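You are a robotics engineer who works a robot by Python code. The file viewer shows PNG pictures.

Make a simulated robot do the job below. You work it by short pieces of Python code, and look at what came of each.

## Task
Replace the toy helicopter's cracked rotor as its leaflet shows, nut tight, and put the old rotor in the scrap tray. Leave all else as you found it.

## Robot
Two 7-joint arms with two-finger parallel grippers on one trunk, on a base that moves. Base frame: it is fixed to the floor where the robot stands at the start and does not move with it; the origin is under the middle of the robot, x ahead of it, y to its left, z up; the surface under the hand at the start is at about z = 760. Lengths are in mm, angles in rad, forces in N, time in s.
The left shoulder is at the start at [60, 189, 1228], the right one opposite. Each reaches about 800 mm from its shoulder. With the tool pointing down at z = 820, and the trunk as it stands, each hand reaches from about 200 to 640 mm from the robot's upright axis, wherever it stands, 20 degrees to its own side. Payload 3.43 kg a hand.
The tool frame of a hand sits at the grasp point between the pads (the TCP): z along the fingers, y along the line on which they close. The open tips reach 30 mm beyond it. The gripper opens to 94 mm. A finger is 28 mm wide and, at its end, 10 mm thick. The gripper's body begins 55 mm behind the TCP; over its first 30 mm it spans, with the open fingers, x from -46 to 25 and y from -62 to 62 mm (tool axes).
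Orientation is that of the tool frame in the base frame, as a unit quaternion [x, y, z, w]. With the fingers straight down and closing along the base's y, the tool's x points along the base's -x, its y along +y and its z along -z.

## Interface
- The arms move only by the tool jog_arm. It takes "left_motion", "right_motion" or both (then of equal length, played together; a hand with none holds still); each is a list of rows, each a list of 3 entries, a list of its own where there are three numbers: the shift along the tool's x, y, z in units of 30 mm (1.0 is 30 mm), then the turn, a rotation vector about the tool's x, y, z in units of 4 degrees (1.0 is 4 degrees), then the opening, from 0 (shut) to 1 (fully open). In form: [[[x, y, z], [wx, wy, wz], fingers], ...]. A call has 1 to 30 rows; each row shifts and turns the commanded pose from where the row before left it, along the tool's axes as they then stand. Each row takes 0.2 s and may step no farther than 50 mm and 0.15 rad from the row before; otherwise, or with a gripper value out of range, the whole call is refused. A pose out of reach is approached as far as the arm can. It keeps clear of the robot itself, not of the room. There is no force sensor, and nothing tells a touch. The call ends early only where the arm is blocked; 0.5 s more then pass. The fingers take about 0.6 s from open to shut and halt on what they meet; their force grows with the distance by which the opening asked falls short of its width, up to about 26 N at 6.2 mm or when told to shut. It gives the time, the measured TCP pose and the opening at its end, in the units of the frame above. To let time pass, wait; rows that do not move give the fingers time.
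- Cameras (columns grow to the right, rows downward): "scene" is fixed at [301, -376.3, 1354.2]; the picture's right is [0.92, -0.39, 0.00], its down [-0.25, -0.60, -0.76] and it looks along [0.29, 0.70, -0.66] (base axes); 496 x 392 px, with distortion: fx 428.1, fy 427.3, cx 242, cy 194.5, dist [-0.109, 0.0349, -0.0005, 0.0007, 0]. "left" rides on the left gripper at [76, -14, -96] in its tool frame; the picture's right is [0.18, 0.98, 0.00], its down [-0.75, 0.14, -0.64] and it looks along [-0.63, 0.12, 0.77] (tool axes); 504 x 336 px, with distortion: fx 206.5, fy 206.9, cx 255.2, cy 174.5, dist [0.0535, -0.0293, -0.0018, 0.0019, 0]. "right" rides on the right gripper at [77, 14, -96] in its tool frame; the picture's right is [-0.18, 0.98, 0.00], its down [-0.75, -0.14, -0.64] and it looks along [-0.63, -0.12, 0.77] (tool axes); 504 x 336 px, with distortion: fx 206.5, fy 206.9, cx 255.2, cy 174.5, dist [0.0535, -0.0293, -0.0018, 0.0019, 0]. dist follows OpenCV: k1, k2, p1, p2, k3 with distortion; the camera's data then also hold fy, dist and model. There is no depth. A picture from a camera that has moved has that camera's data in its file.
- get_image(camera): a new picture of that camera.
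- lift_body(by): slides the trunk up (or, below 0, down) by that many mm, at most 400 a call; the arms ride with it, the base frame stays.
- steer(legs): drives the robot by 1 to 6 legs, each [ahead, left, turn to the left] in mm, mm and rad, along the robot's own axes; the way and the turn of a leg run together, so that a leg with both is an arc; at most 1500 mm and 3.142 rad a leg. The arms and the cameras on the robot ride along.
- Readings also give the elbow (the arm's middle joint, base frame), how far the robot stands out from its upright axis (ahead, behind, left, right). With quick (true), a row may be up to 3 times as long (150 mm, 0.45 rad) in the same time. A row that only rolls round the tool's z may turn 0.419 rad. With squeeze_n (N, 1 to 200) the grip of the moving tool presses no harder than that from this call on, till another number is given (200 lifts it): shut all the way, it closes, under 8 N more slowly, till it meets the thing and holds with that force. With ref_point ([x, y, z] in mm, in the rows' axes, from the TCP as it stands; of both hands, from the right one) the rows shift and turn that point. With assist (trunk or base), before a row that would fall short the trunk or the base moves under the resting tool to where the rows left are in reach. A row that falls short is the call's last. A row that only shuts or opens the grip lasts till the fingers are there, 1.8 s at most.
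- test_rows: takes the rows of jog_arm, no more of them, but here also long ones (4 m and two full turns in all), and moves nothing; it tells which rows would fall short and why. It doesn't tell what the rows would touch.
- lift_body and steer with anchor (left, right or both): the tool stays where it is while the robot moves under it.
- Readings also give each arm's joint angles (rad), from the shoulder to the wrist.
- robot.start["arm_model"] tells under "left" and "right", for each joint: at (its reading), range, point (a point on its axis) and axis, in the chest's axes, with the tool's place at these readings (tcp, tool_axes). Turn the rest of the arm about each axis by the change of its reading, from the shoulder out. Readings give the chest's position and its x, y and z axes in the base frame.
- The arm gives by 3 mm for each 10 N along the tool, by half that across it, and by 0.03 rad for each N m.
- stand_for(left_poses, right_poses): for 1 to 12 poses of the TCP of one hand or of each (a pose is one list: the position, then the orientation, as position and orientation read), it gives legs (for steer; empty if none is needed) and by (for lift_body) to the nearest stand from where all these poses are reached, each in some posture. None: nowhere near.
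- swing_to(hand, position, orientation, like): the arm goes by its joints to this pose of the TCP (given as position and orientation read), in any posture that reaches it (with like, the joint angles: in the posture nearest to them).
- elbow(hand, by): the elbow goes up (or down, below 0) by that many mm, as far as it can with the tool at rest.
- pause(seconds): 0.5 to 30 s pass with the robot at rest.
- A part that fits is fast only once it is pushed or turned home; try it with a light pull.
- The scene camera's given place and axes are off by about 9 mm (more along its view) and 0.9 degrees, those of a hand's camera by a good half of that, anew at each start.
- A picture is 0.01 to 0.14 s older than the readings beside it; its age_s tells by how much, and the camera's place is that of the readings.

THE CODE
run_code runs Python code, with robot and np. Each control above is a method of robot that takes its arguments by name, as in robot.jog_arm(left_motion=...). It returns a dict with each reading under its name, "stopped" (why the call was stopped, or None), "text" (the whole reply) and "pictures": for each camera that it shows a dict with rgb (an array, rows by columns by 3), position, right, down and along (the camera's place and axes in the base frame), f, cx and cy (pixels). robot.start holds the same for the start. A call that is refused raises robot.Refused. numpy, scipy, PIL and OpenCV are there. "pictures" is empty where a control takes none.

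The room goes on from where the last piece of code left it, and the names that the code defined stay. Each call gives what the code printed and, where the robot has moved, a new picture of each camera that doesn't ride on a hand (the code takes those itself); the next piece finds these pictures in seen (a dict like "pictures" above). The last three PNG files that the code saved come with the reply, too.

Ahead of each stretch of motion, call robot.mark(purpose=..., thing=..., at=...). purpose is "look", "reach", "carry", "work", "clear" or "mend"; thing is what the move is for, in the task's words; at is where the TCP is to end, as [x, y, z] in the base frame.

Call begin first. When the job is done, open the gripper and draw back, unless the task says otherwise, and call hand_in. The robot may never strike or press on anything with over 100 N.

Request:
begin()

```text
The code runs in /workdir/runs/start0.
t: 0.0
left_position: [313.0, 469.4, 1035.2]
left_orientation: [-0.001, 1.0, 0.0, -0.001]
left_width: 93.7
left_joint angles: [0.84, 0.469, 0.316, 1.822, 0.0, 0.532, -0.838]
left_elbow: [200.5, 345.1, 1460.4]
right_position: [348.8, 42.7, 1011.0]
right_orientation: [0.0, 1.0, 0.0, -0.001]
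right_width: 93.9
right_joint angles: [-0.681, 0.485, 0.386, 1.813, 0.0, 0.457, 0.679]
right_elbow: [228.5, -53.0, 1446.8]
trunk travel left (down, up): [-800.0, 190.0]
robot x, y, heading: [-0.7, 0.9, -0.003]
stands out: [402.0, 230.0, 533.0, 279.0]
chest position: [1.2, 1.3, 1226.9]
chest axes: [[1.0, 0.0, -0.0012], [0.0, 1.0, -0.0016], [0.0012, 0.0016, 1.0]]
at 0 s; pictures: scene
```

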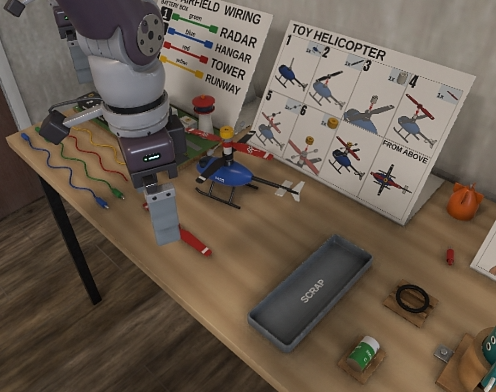

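```python
from PIL import Image
import cv2
print(robot.start.keys())
print(robot.start['text'])
P={}
for c in ['scene','left','right']:
    r=robot.get_image(camera=c)
    p=r['pictures'][c]; P[c]=p
    print(c,{k:v for k,v in p.items() if k!='rgb'})
    im=Image.fromarray(p['rgb']); im=im.resize((im.width*3,im.height*3),Image.LANCZOS); im.save(f'{c}0.png')
print(robot.start['arm_model'])
```

```text
dict_keys(['stopped', 'text', 't', 'left_position', 'left_orientation', 'left_width', 'left_joint angles', 'left_elbow', 'right_position', 'right_orientation', 'right_width', 'right_joint angles', 'right_elbow', 'trunk travel left (down, up)', 'robot x, y, heading', 'stands out', 'chest position', 'chest axes', 'pictures', 'arm_model'])
t: 0.0
left_position: [313.0, 469.4, 1035.2]
left_orientation: [-0.001, 1.0, 0.0, -0.001]
left_width: 93.7
left_joint angles: [0.84, 0.469, 0.316, 1.822, 0.0, 0.532, -0.838]
left_elbow: [200.5, 345.1, 1460.4]
right_position: [348.8, 42.7, 1011.0]
right_orientation: [0.0, 1.0, 0.0, -0.001]
right_width: 93.9
right_joint angles: [-0.681, 0.485, 0.386, 1.813, 0.0, 0.457, 0.679]
right_elbow: [228.5, -53.0, 1446.8]
trunk travel left (down, up): [-800.0, 190.0]
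robot x, y, heading: [-0.7, 0.9, -0.003]
stands out: [402.0, 230.0, 533.0, 279.0]
chest position: [1.2, 1.3, 1226.9]
chest axes: [[1.0, 0.0, -0.0012], [0.0, 1.0, -0.0016], [0.0012, 0.0016, 1.0]]
scene {'position': array([ 301. , -376.3, 1354.2]), 'right': array([ 0.9216, -0.388 ,  0.    ]), 'down': array([-0.2542, -0.6038, -0.7555]), 'along': array([ 0.2932,  0.6963, -0.6552]), 'f': 428.1, 'cx': 242.0, 'cy': 194.5, 'fy': 427.3, 'dist': array([-0.109 ,  0.0349, -0.0005,  0.0007,  0.    ]), 'model': 'radial', 'age_s': 0.05}
left {'position': array([ 236. ,  457.5, 1131.6]), 'right': array([-1.843e-01,  9.829e-01,  6.000e-04]), 'down': array([0.7539, 0.141 , 0.6417]), 'along': array([ 0.6306,  0.1186, -0.767 ]), 'f': 206.5, 'cx': 255.2, 'cy': 174.5, 'fy': 206.9, 'dist': array([ 0.0535, -0.0293, -0.0018,  0.0019,  0.    ]), 'model': 'radial', 'age_s': 0.038}
right {'position': array([ 270.4,   58.6, 1108.8]), 'right': array([ 0.1841,  0.9829, -0.003 ]), 'down': array([ 0.7561, -0.1396,  0.6395]), 'along': array([ 0.6282, -0.12  , -0.7688]), 'f': 206.5, 'cx': 255.2, 'cy': 174.5, 'fy': 206.9, 'dist': array([ 0.0535, -0.0293, -0.0018,  0.0019,  0.    ]), 'model': 'radial', 'age_s': 0.05}
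{'left': {'at': [0.83898, 0.47002, 0.31573, 1.82195, -0.00087, 0.53267, -0.83828], 'range': [[-2.25147, 2.25147], [-0.31416, 2.70526], [-0.45379, 1.65806], [0.03491, 2.56563], [-2.86234, 2.86234], [-2.00713, 0.95993], [-3.00197, 3.00197]], 'point': [[58.7, 187.1, -99.2], [58.5, 186.9, 0.8], [106.4, 240.2, 142.5], [197.7, 341.8, 230.4], [247.2, 396.9, 173.7], [309.9, 466.7, 15.6], [310.0, 466.9, -54.4]], 'axis': [[-0.0012, -0.0016, 1.0], [-0.7439, 0.6682, 0.0002], [-0.7439, 0.6682, 0.0002], [-0.7439, 0.6682, 0.0002], [-0.3411, -0.3799, 0.8598], [-0.7435, 0.6688, 0.0006], [-0.0017, -0.0027, 1.0]], 'slides': [False, False, False, False, False, False, False], 'tcp': [310.3, 467.3, -189.4], 'tool_axes': [[-1.0, -0.0001, -0.0017], [-0.0001, 1.0, 0.0027], [0.0017, 0.0027, -1.0]]}, 'right': {'at': [-0.68033, 0.48468, 0.38642, 1.81357, 0.0007, 0.45658, 0.67963], 'range': [[-2.25147, 2.25147], [-0.31416, 2.70526], [-0.45379, 1.65806], [0.03491, 2.56563], [-2.86234, 2.86234], [-2.00713, 0.95993], [-3.00197, 3.00197]], 'point': [[58.7, -190.6, -99.8], [58.5, -190.8, 0.2], [115.9, -144.5, 140.8], [227.6, -54.1, 216.8], [281.5, -10.4, 154.6], [344.8, 40.9, -10.3], [344.9, 41.0, -80.3]], 'axis': [[0.0012, 0.0016, -1.0], [-0.629, 0.7774, 0.0005], [-0.629, 0.7774, 0.0005], [-0.629, 0.7774, 0.0005], [0.3441, 0.279, -0.8965], [-0.6286, 0.7778, 0.0008], [0.0014, 0.0021, -1.0]], 'slides': [False, False, False, False, False, False, False], 'tcp': [345.1, 41.3, -215.3], 'tool_axes': [[-1.0, -0.0001, -0.0014], [-0.0001, 1.0, 0.0021], [0.0014, 0.0021, -1.0]]}}
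at 0 s; pictures: scene0.png, left0.png, right0.png
```

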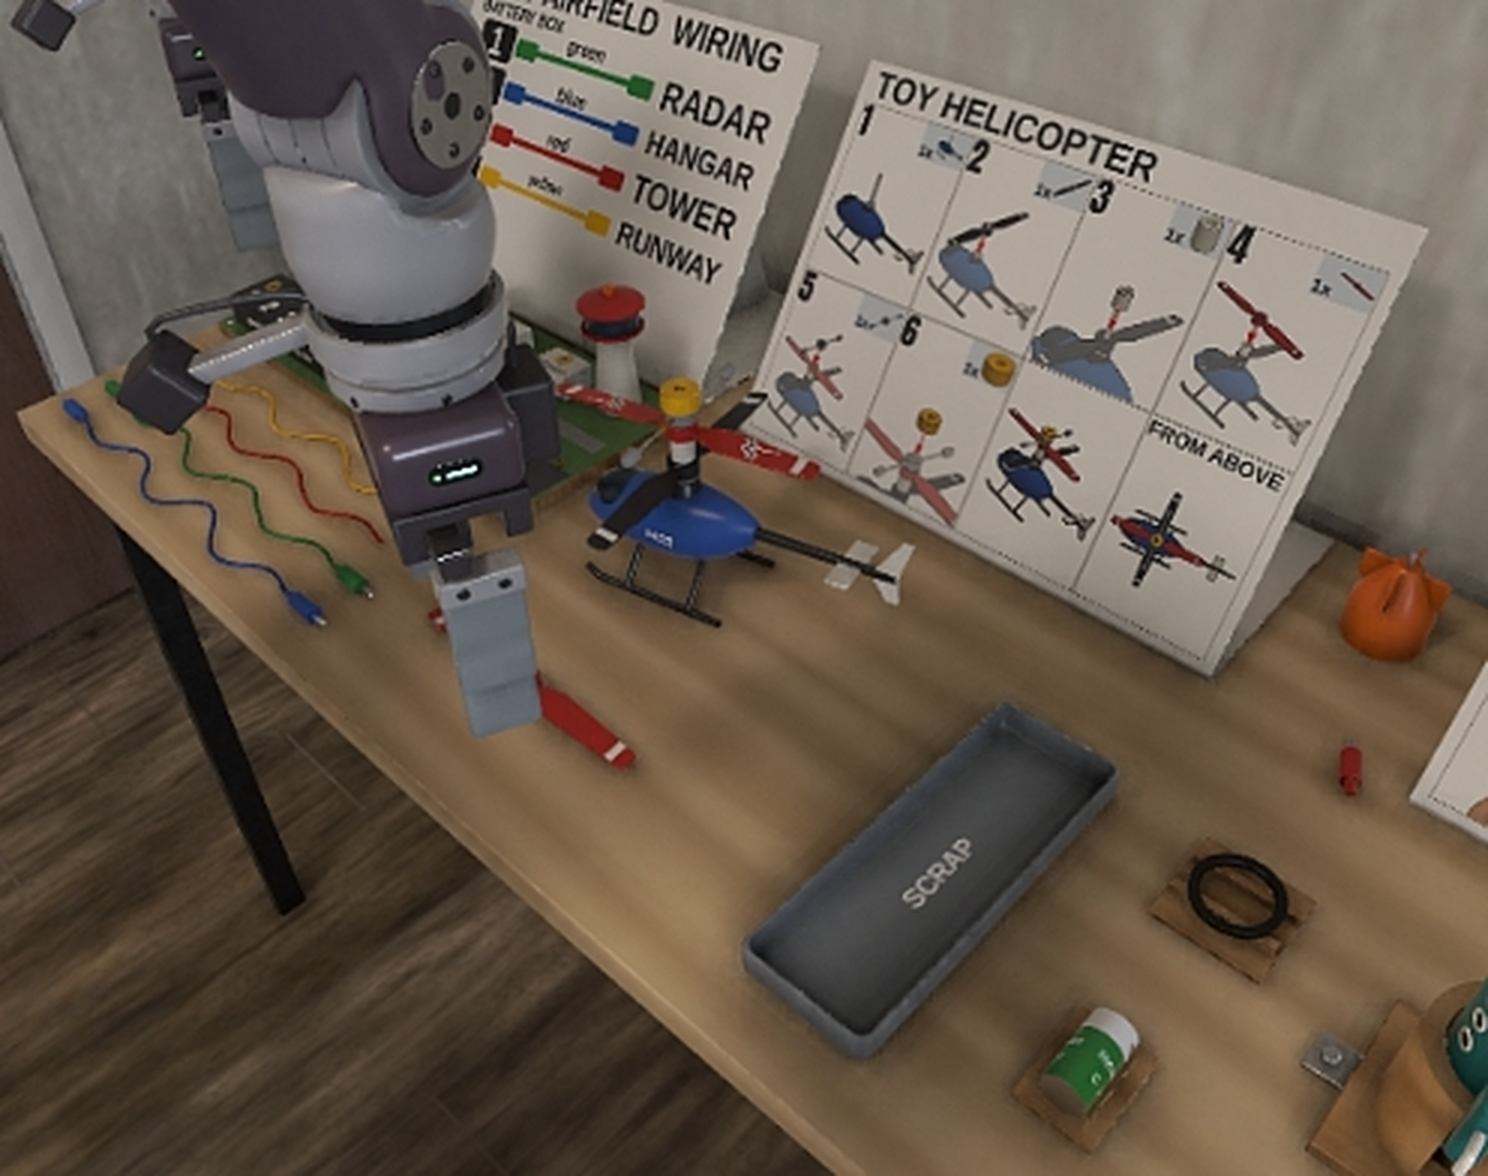

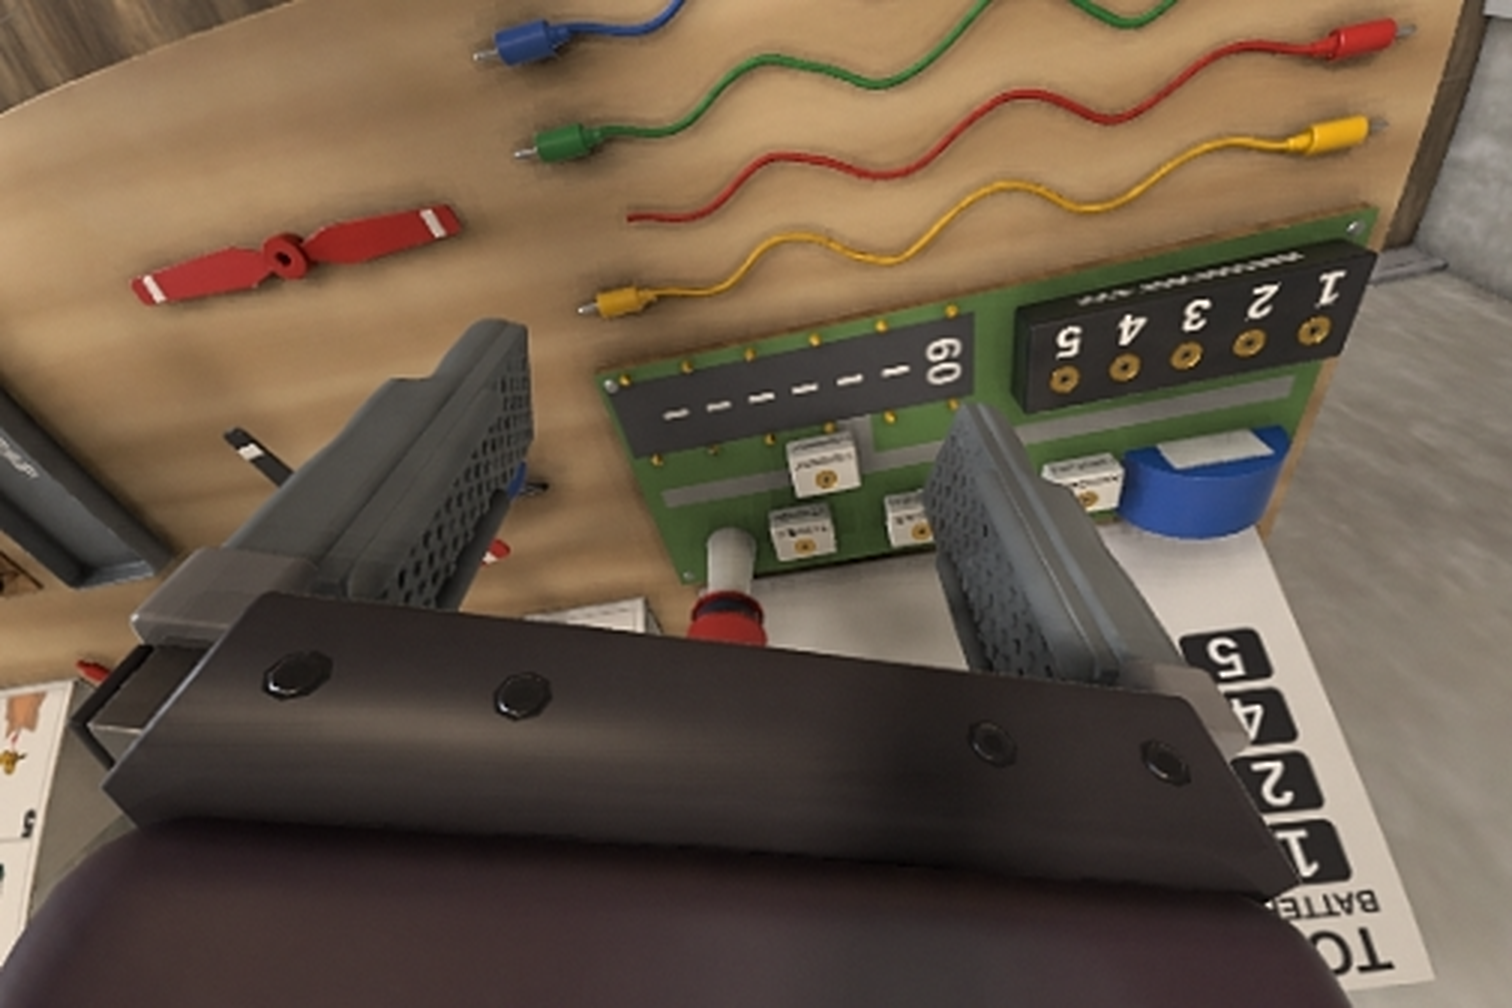

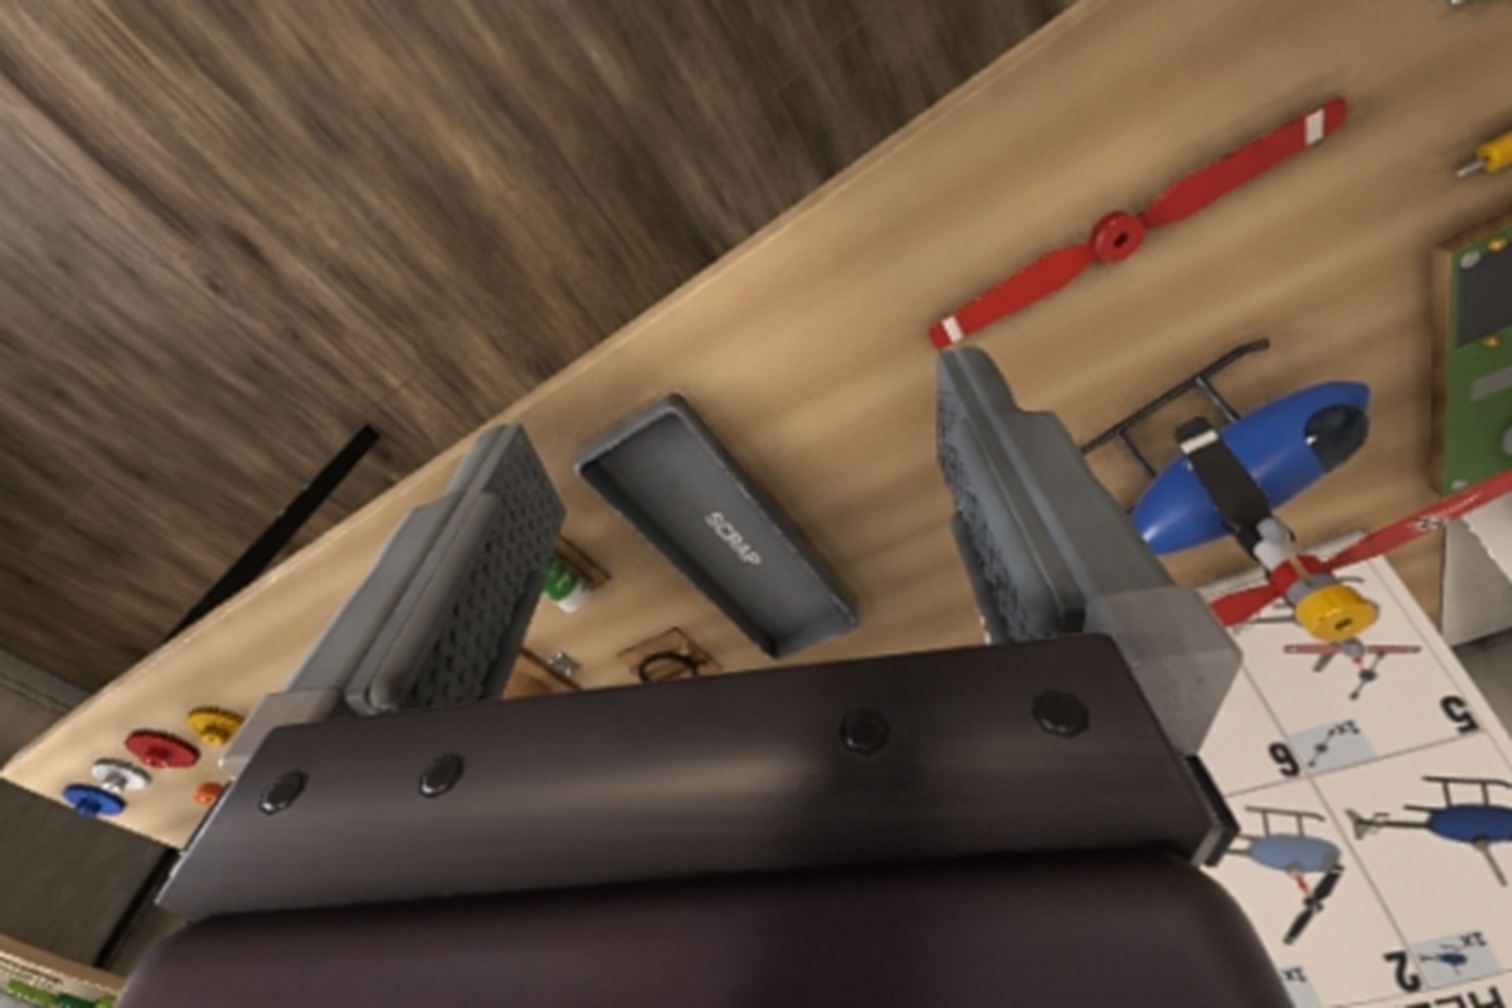

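```python
def crop(p,box,s,name,rot=0):
    rgb=p['rgb'] if isinstance(p,dict) else p
    im=Image.fromarray(np.clip(rgb,0,255).astype(np.uint8)).crop(box)
    im=im.resize((im.width*s,im.height*s),Image.BICUBIC)
    if rot: im=im.rotate(rot,expand=True)
    im.save(name)
acc=[robot.get_image(camera='scene')['pictures']['scene']['rgb'].astype(float) for i in range(4)]
print(np.abs(acc[0]-acc[1]).mean())
A=np.mean(acc,0)
crop(A,(245,15,485,230),6,'leaf.png')
crop(A,(175,110,315,220),10,'heli.png')
crop(P['right'],(350,100,504,260),8,'heliR.png',180)
```

```text
0.814625850340136
at 0 s; pictures: leaf.png, heli.png, heliR.png
```

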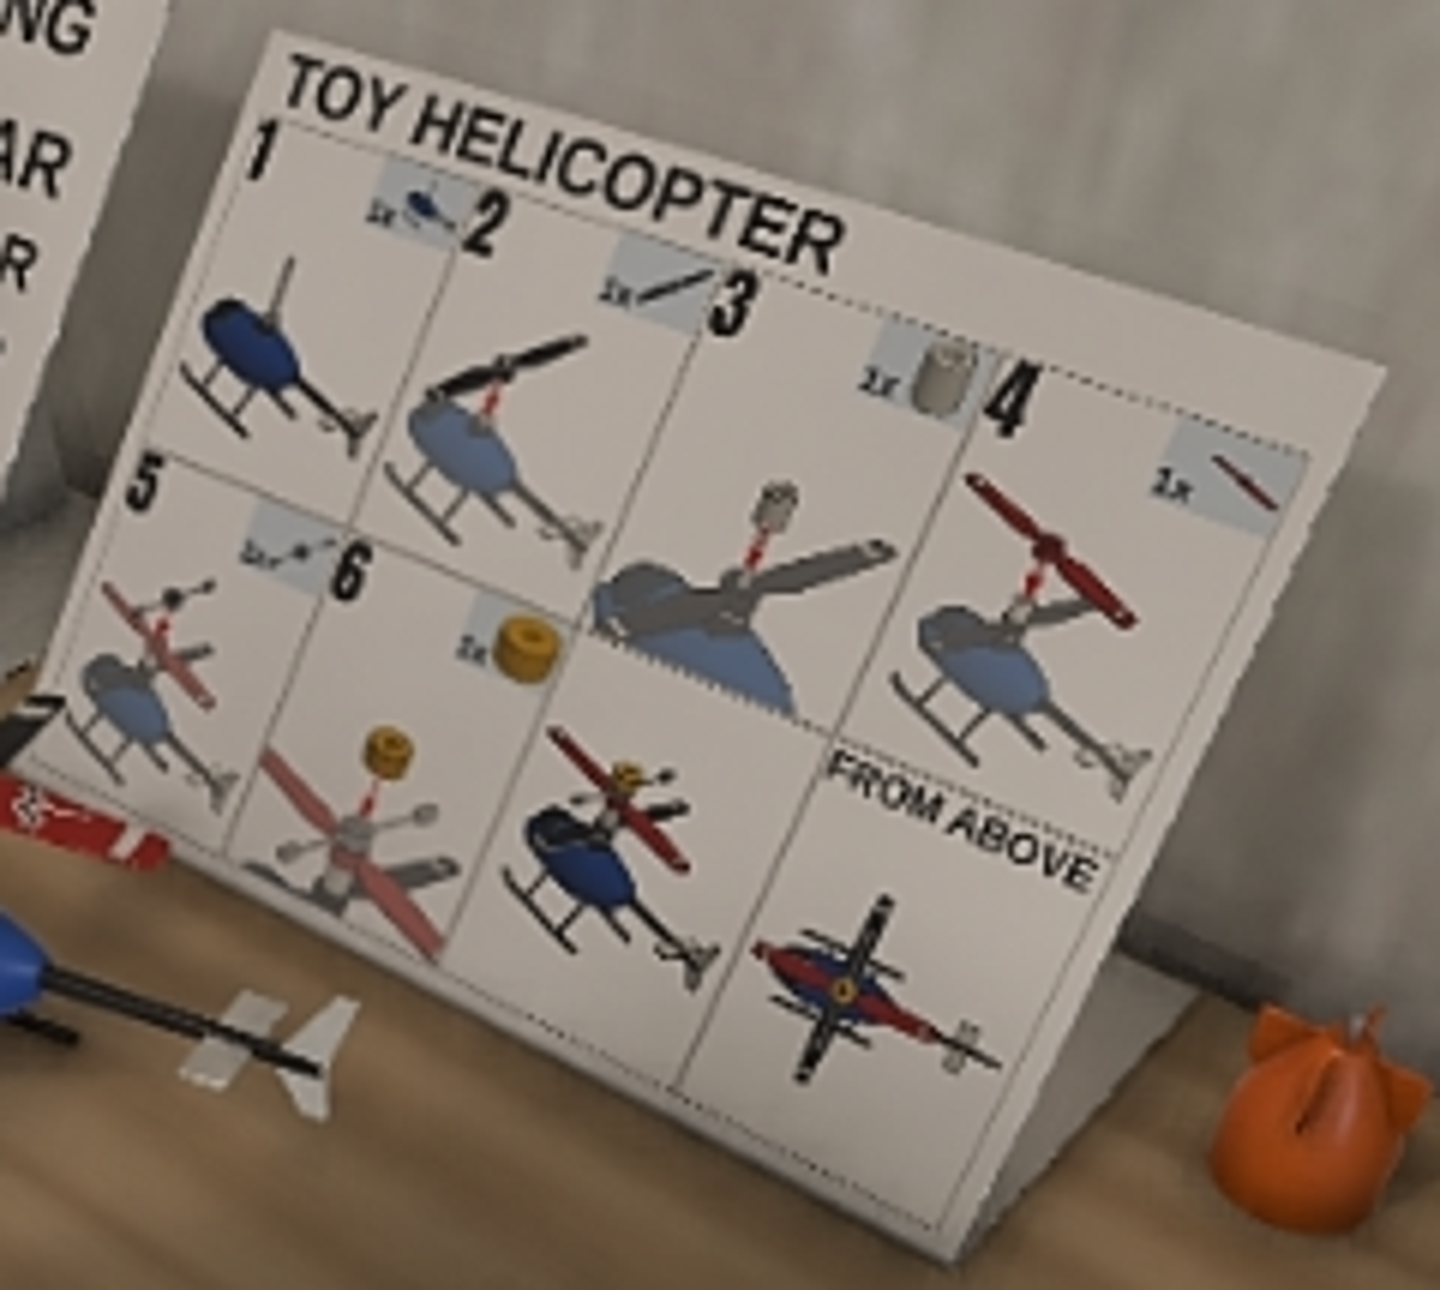

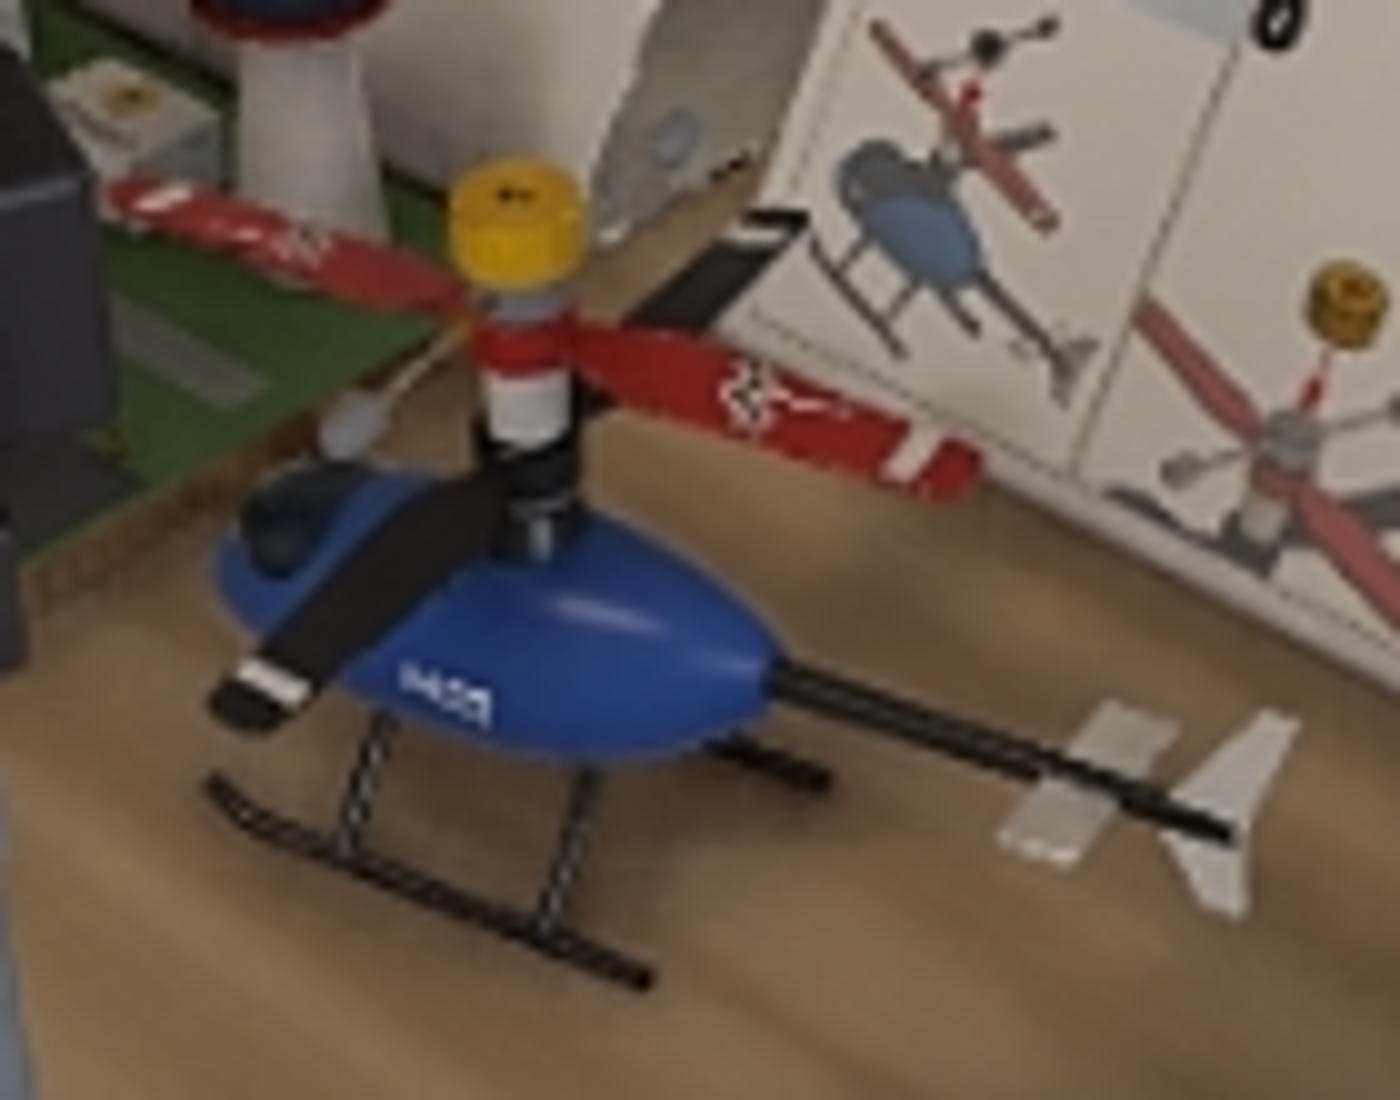

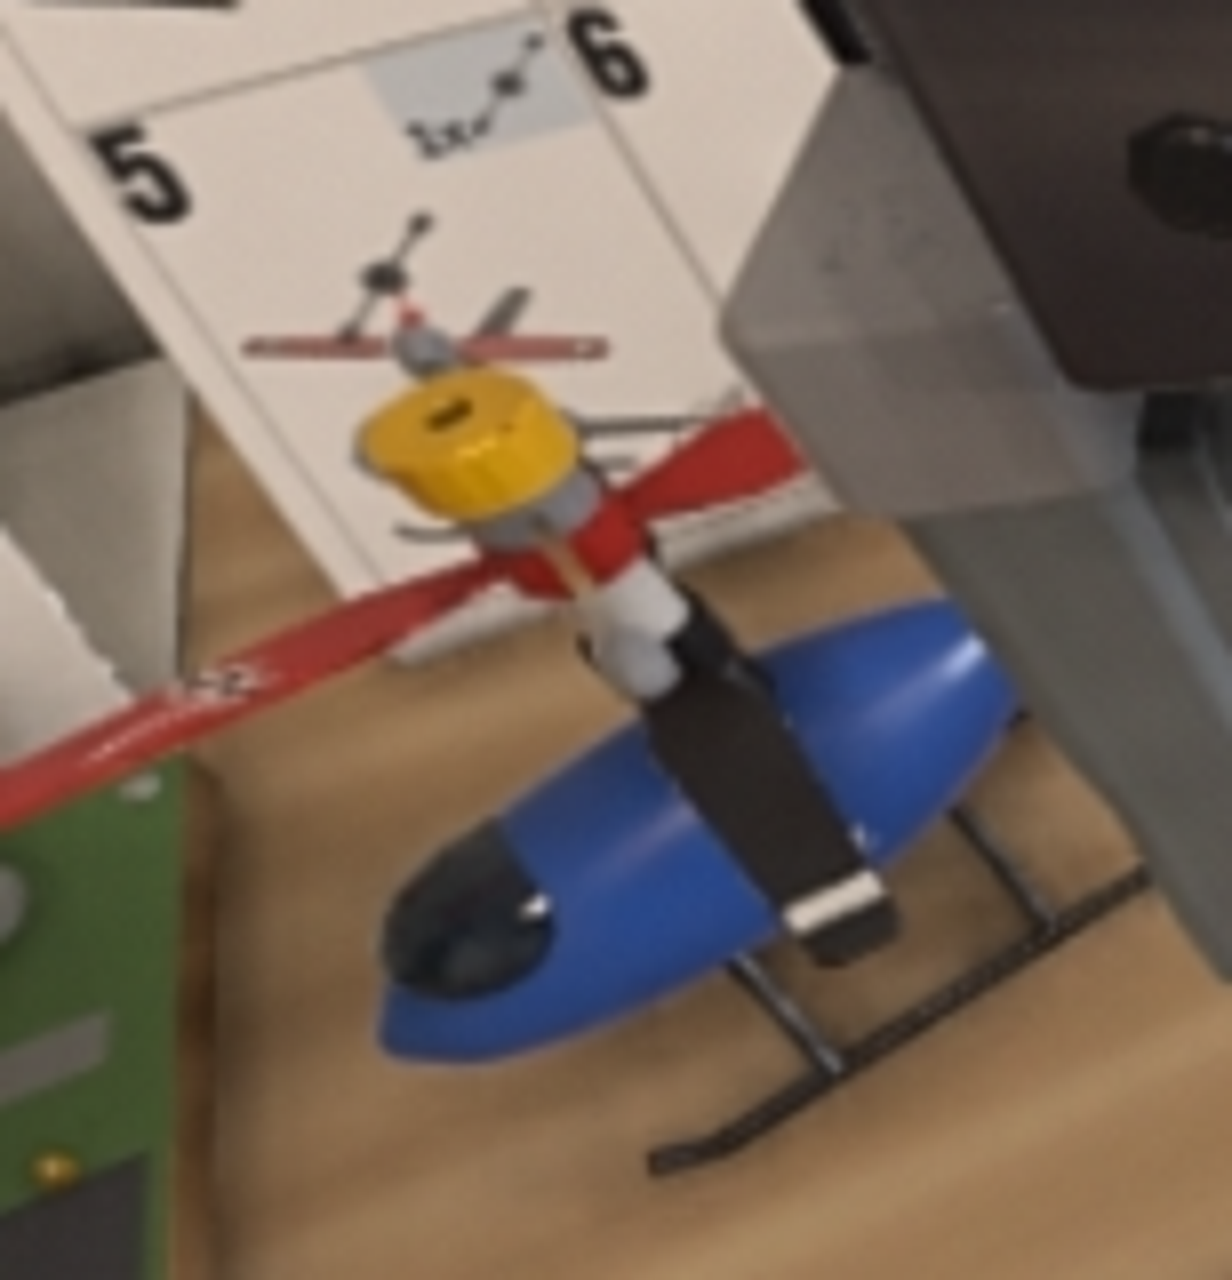

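```python
from scipy.spatial.transform import Rotation as Rot
from scipy.optimize import least_squares
from PIL import ImageDraw
np.set_printoptions(precision=2,suppress=True,linewidth=160)
def Kd(p):
    return np.array([[p['f'],0,p['cx']],[0,p.get('fy',p['f']),p['cy']],[0,0,1.]]),np.array(p['dist'],float)
def Rc(p):
    M=np.array([p['right'],p['down'],p['along']],float).T
    u,s,vt=np.linalg.svd(M); return u@vt
def ray(p,uv):
    K,d=Kd(p)
    n=cv2.undistortPointsIter(np.array([[uv]],float),K,d,None,None,(3,50,1e-9))[0,0]
    v=Rc(p)@np.array([n[0],n[1],1]); return np.array(p['position'],float),v/np.linalg.norm(v)
def proj(p,X):
    K,d=Kd(p); X=np.atleast_2d(np.array(X,float))
    c=(X-p['position'])@Rc(p)
    return cv2.projectPoints(c,np.zeros(3),np.zeros(3),K,d)[0][:,0]
def onz(p,uv,z):
    o,v=ray(p,uv); return o+v*(z-o[2])/v[2]
def tri(obs):
    A=np.zeros((3,3));b=np.zeros(3);rs=[]
    for p,uv in obs:
        o,v=ray(p,uv);M=np.eye(3)-np.outer(v,v);A+=M;b+=M@o;rs.append((o,M))
    X=np.linalg.solve(A,b); return X,[round(float(np.linalg.norm(M@(X-o))),1) for o,M in rs]
def view(p,box,s,name,pts=None,step=10,gain=1,lines=None):
    rgb=p['rgb'] if isinstance(p,dict) else p
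    im=Image.fromarray(np.clip(rgb.astype(float)*gain,0,255).astype(np.uint8)).crop(box)
    im=im.resize((im.width*s,im.height*s),Image.BICUBIC); d=ImageDraw.Draw(im)
    T=lambda u,v:((u-box[0]+.5)*s,(v-box[1]+.5)*s)
    for u in range(-(-box[0]//step)*step,box[2],step):
        x=T(u,0)[0]; d.line([x,0,x,8],fill='cyan'); d.text((x+2,8),str(u),fill='cyan')
    for v in range(-(-box[1]//step)*step,box[3],step):
        y=T(0,v)[1]; d.line([0,y,8,y],fill='cyan'); d.text((10,y-5),str(v),fill='cyan')
    if pts is not None:
        for u,v in pts:
            x,y=T(u,v); d.ellipse([x-2,y-2,x+2,y+2],fill='lime')
    if lines is not None:
        for L in lines: d.line([T(u,v) for u,v in L],fill='lime')
    im.save(name)
S,L,R=P['scene'],P['left'],P['right']
sc=lambda x,y:(175+x/10-.5,110+y/10-.5)
rc=lambda x,y:(350+(1232-x)/8-.5,100+(1280-y)/8-.5)
f3=lambda x,y:(x/3-.5,y/3-.5)
print('nut top',tri([(S,sc(517,193)),(R,rc(448,413))]))
print('fly ball near',tri([(S,sc(355,425)),(R,rc(640,660))]))
print('fly ball far',tri([(S,sc(675,140)),(R,rc(422,345))]))
print('black stripe near',tri([(S,sc(272,682)),(R,rc(835,902)),(L,f3(250,452))]))
print('skid front',tri([(S,sc(212,782)),(R,rc(655,1162))]))
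print('strut1',tri([(S,sc(345,852)),(R,rc(838,1072))]))
print('strut2',tri([(S,sc(548,932)),(R,rc(1050,925))]))
print('spare hub',tri([(L,f3(287,258)),(R,f3(1120,240))]))
print('spare stripe -y',tri([(L,f3(153,290)),(R,f3(952,329)),(S,f3(617,753))]))
print('spare stripe +y',tri([(L,f3(433,222)),(R,f3(1315,127))]))
print('tray corner',tri([(S,f3(1005,706)),(R,f3(856,622))]),tri([(S,f3(747,950)),(R,f3(675,396))]),tri([(S,f3(860,1045)),(R,f3(578,465))]),tri([(S,f3(1117,768)),(R,f3(777,657))]))
view(R,(300,20,460,130),9,'a.png'); view(L,(35,55,165,115),11,'b.png')
```

```text
nut top (array([546.13, 284.56, 908.85]), [2.1, 2.1])
fly ball near (array([499.94, 251.73, 888.03]), [2.2, 2.2])
fly ball far (array([592.81, 316.76, 891.51]), [2.0, 2.0])
black stripe near (array([468.46, 226.58, 854.4 ]), [5.1, 3.0, 3.0])
skid front (array([482.94, 319.57, 752.56]), [3.3, 3.3])
strut1 (array([502.18, 289.39, 748.56]), [4.5, 4.5])
strut2 (array([532.88, 247.47, 750.08]), [4.0, 4.0])
spare hub (array([396.21, 216.2 , 767.69]), [0.6, 0.6])
spare stripe -y (array([434.57, 132.75, 762.79]), [3.8, 4.9, 7.5])
spare stripe +y (array([362.66, 296.91, 764.53]), [0.9, 0.9])
tray corner (array([669.05,  60.96, 772.2 ]), [7.3, 7.3]) (array([450.35, -30.81, 764.05]), [9.1, 9.1]) (array([ 480.81, -106.12,  771.12]), [6.3, 6.3]) (array([702.09, -10.49, 773.09]), [8.1, 8.1])
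at 0 s; pictures: a.png, b.png
```

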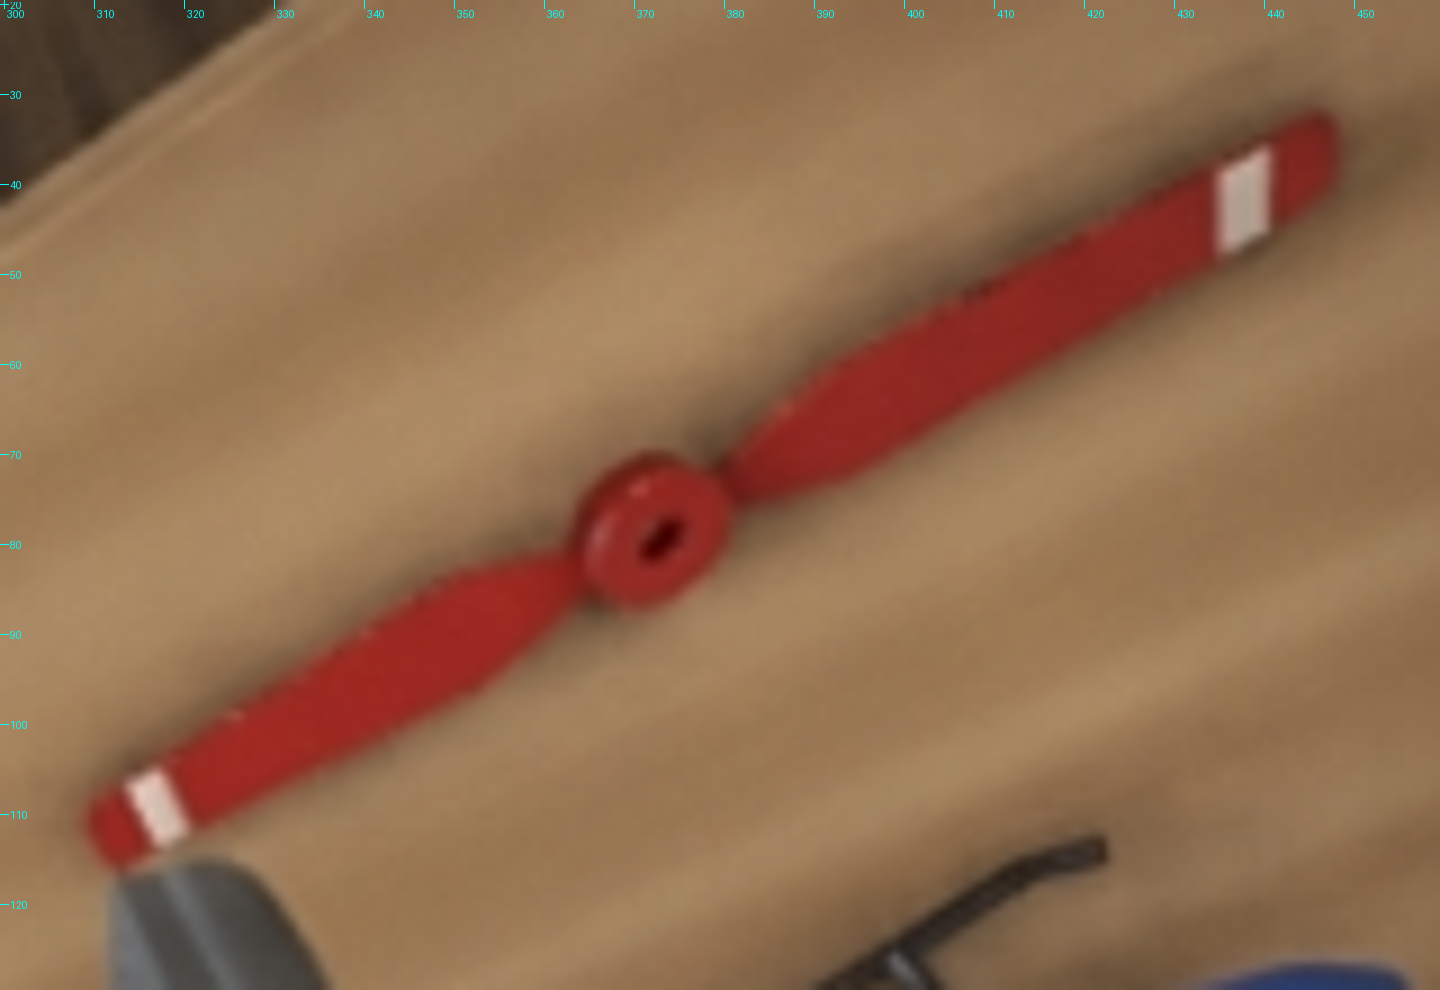

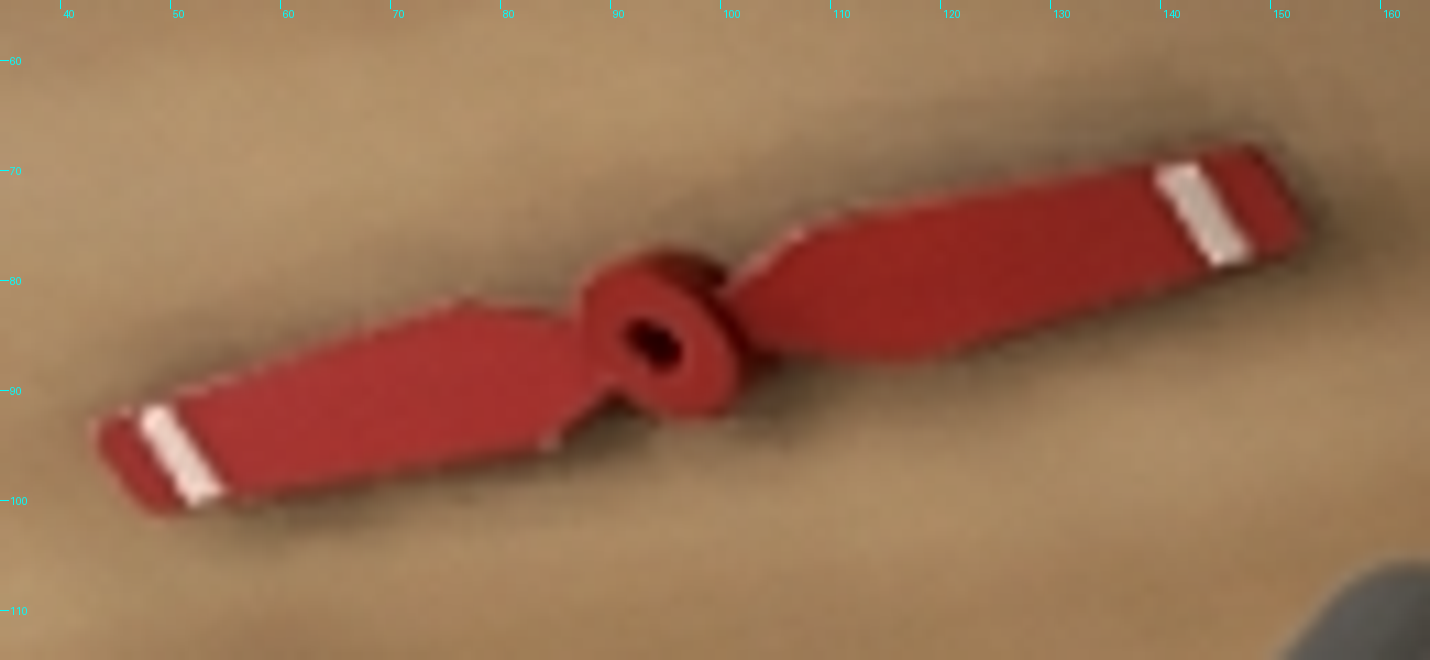

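```python
def ortho(p,z,xr,yr,res=1.0):
    xs=np.arange(xr[1],xr[0],-res); ys=np.arange(yr[1],yr[0],-res)
    X,Y=np.meshgrid(xs,ys,indexing='ij'); W=np.c_[X.ravel(),Y.ravel(),np.full(X.size,z)]
    c=(W-p['position'])@Rc(p); ok=(c[:,2]>20)&(np.hypot(c[:,0],c[:,1])<1.55*c[:,2])
    uv=proj(p,W).astype(np.float32); uv[~ok]=-10
    im=cv2.remap(p['rgb'],uv[:,0].reshape(X.shape),uv[:,1].reshape(X.shape),cv2.INTER_CUBIC)
    im=Image.fromarray(im); d=ImageDraw.Draw(im)
    st=100 if res>=.5 else 20
    for x in range(int(np.ceil(xr[0]/st)*st),int(xr[1]),st):
        r=(xr[1]-x)/res; d.line([0,r,im.width,r],fill=(0,200,200)); d.text((2,r),str(x),fill='cyan')
    for y in range(int(np.ceil(yr[0]/st)*st),int(yr[1]),st):
        r=(yr[1]-y)/res; d.line([r,0,r,im.height],fill=(0,200,200)); d.text((r+2,2),str(y),fill='cyan')
    return im
for n,p in [('oS',S),('oL',L),('oR',R)]:
    ortho(p,760,(100,900),(-300,900),1).save(n+'.png')
print('tower top',tri([(S,f3(612,288)),(L,f3(727,640))]))
print('tower base',onz(L,f3(730,548),770))
for nm,uv in [('leaf bl',(742,425)),('leaf br',(1213,675))]: print(nm,onz(S,f3(*uv),755))
print('leaf bl',tri([(S,sc(718,328)),(R,rc(400,660))]))
print('5',tri([(S,f3(808,286)),(R,f3(1461,717))]),'6',tri([(S,f3(908,332)),(R,f3(1284,759))]),'2',tri([(S,f3(977,158)),(R,f3(1402,971))]))
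print('nose',tri([(S,sc(214,560)),(R,rc(385,1050))]))
print('tail of body',tri([(S,sc(775,675)),(R,rc(1000,620))]))
print('crack +',tri([(S,sc(305,247)),(R,rc(222,685))]))
```

```text
tower top (array([564.67, 492.97, 869.57]), [8.2, 8.2])
tower base [561.77 489.13 770.  ]
leaf bl [659.38 443.76 755.  ]
leaf br [832.33  49.82 755.  ]
leaf bl (array([653.92, 435.72, 752.54]), [4.6, 4.6])
5 (array([715.12, 442.41, 869.43]), [3.3, 3.3]) 6 (array([750.9 , 345.37, 869.77]), [4.7, 4.7]) 2 (array([810.67, 369.49, 986.52]), [5.4, 5.4])
nose (array([499.41, 357.88, 784.06]), [1.1, 1.1])
tail of body (array([583.44, 244.2 , 806.4 ]), [3.3, 3.3])
crack + (array([516.62, 329.63, 877.89]), [1.4, 1.4])
at 0 s; pictures: oS.png, oL.png, oR.png
```

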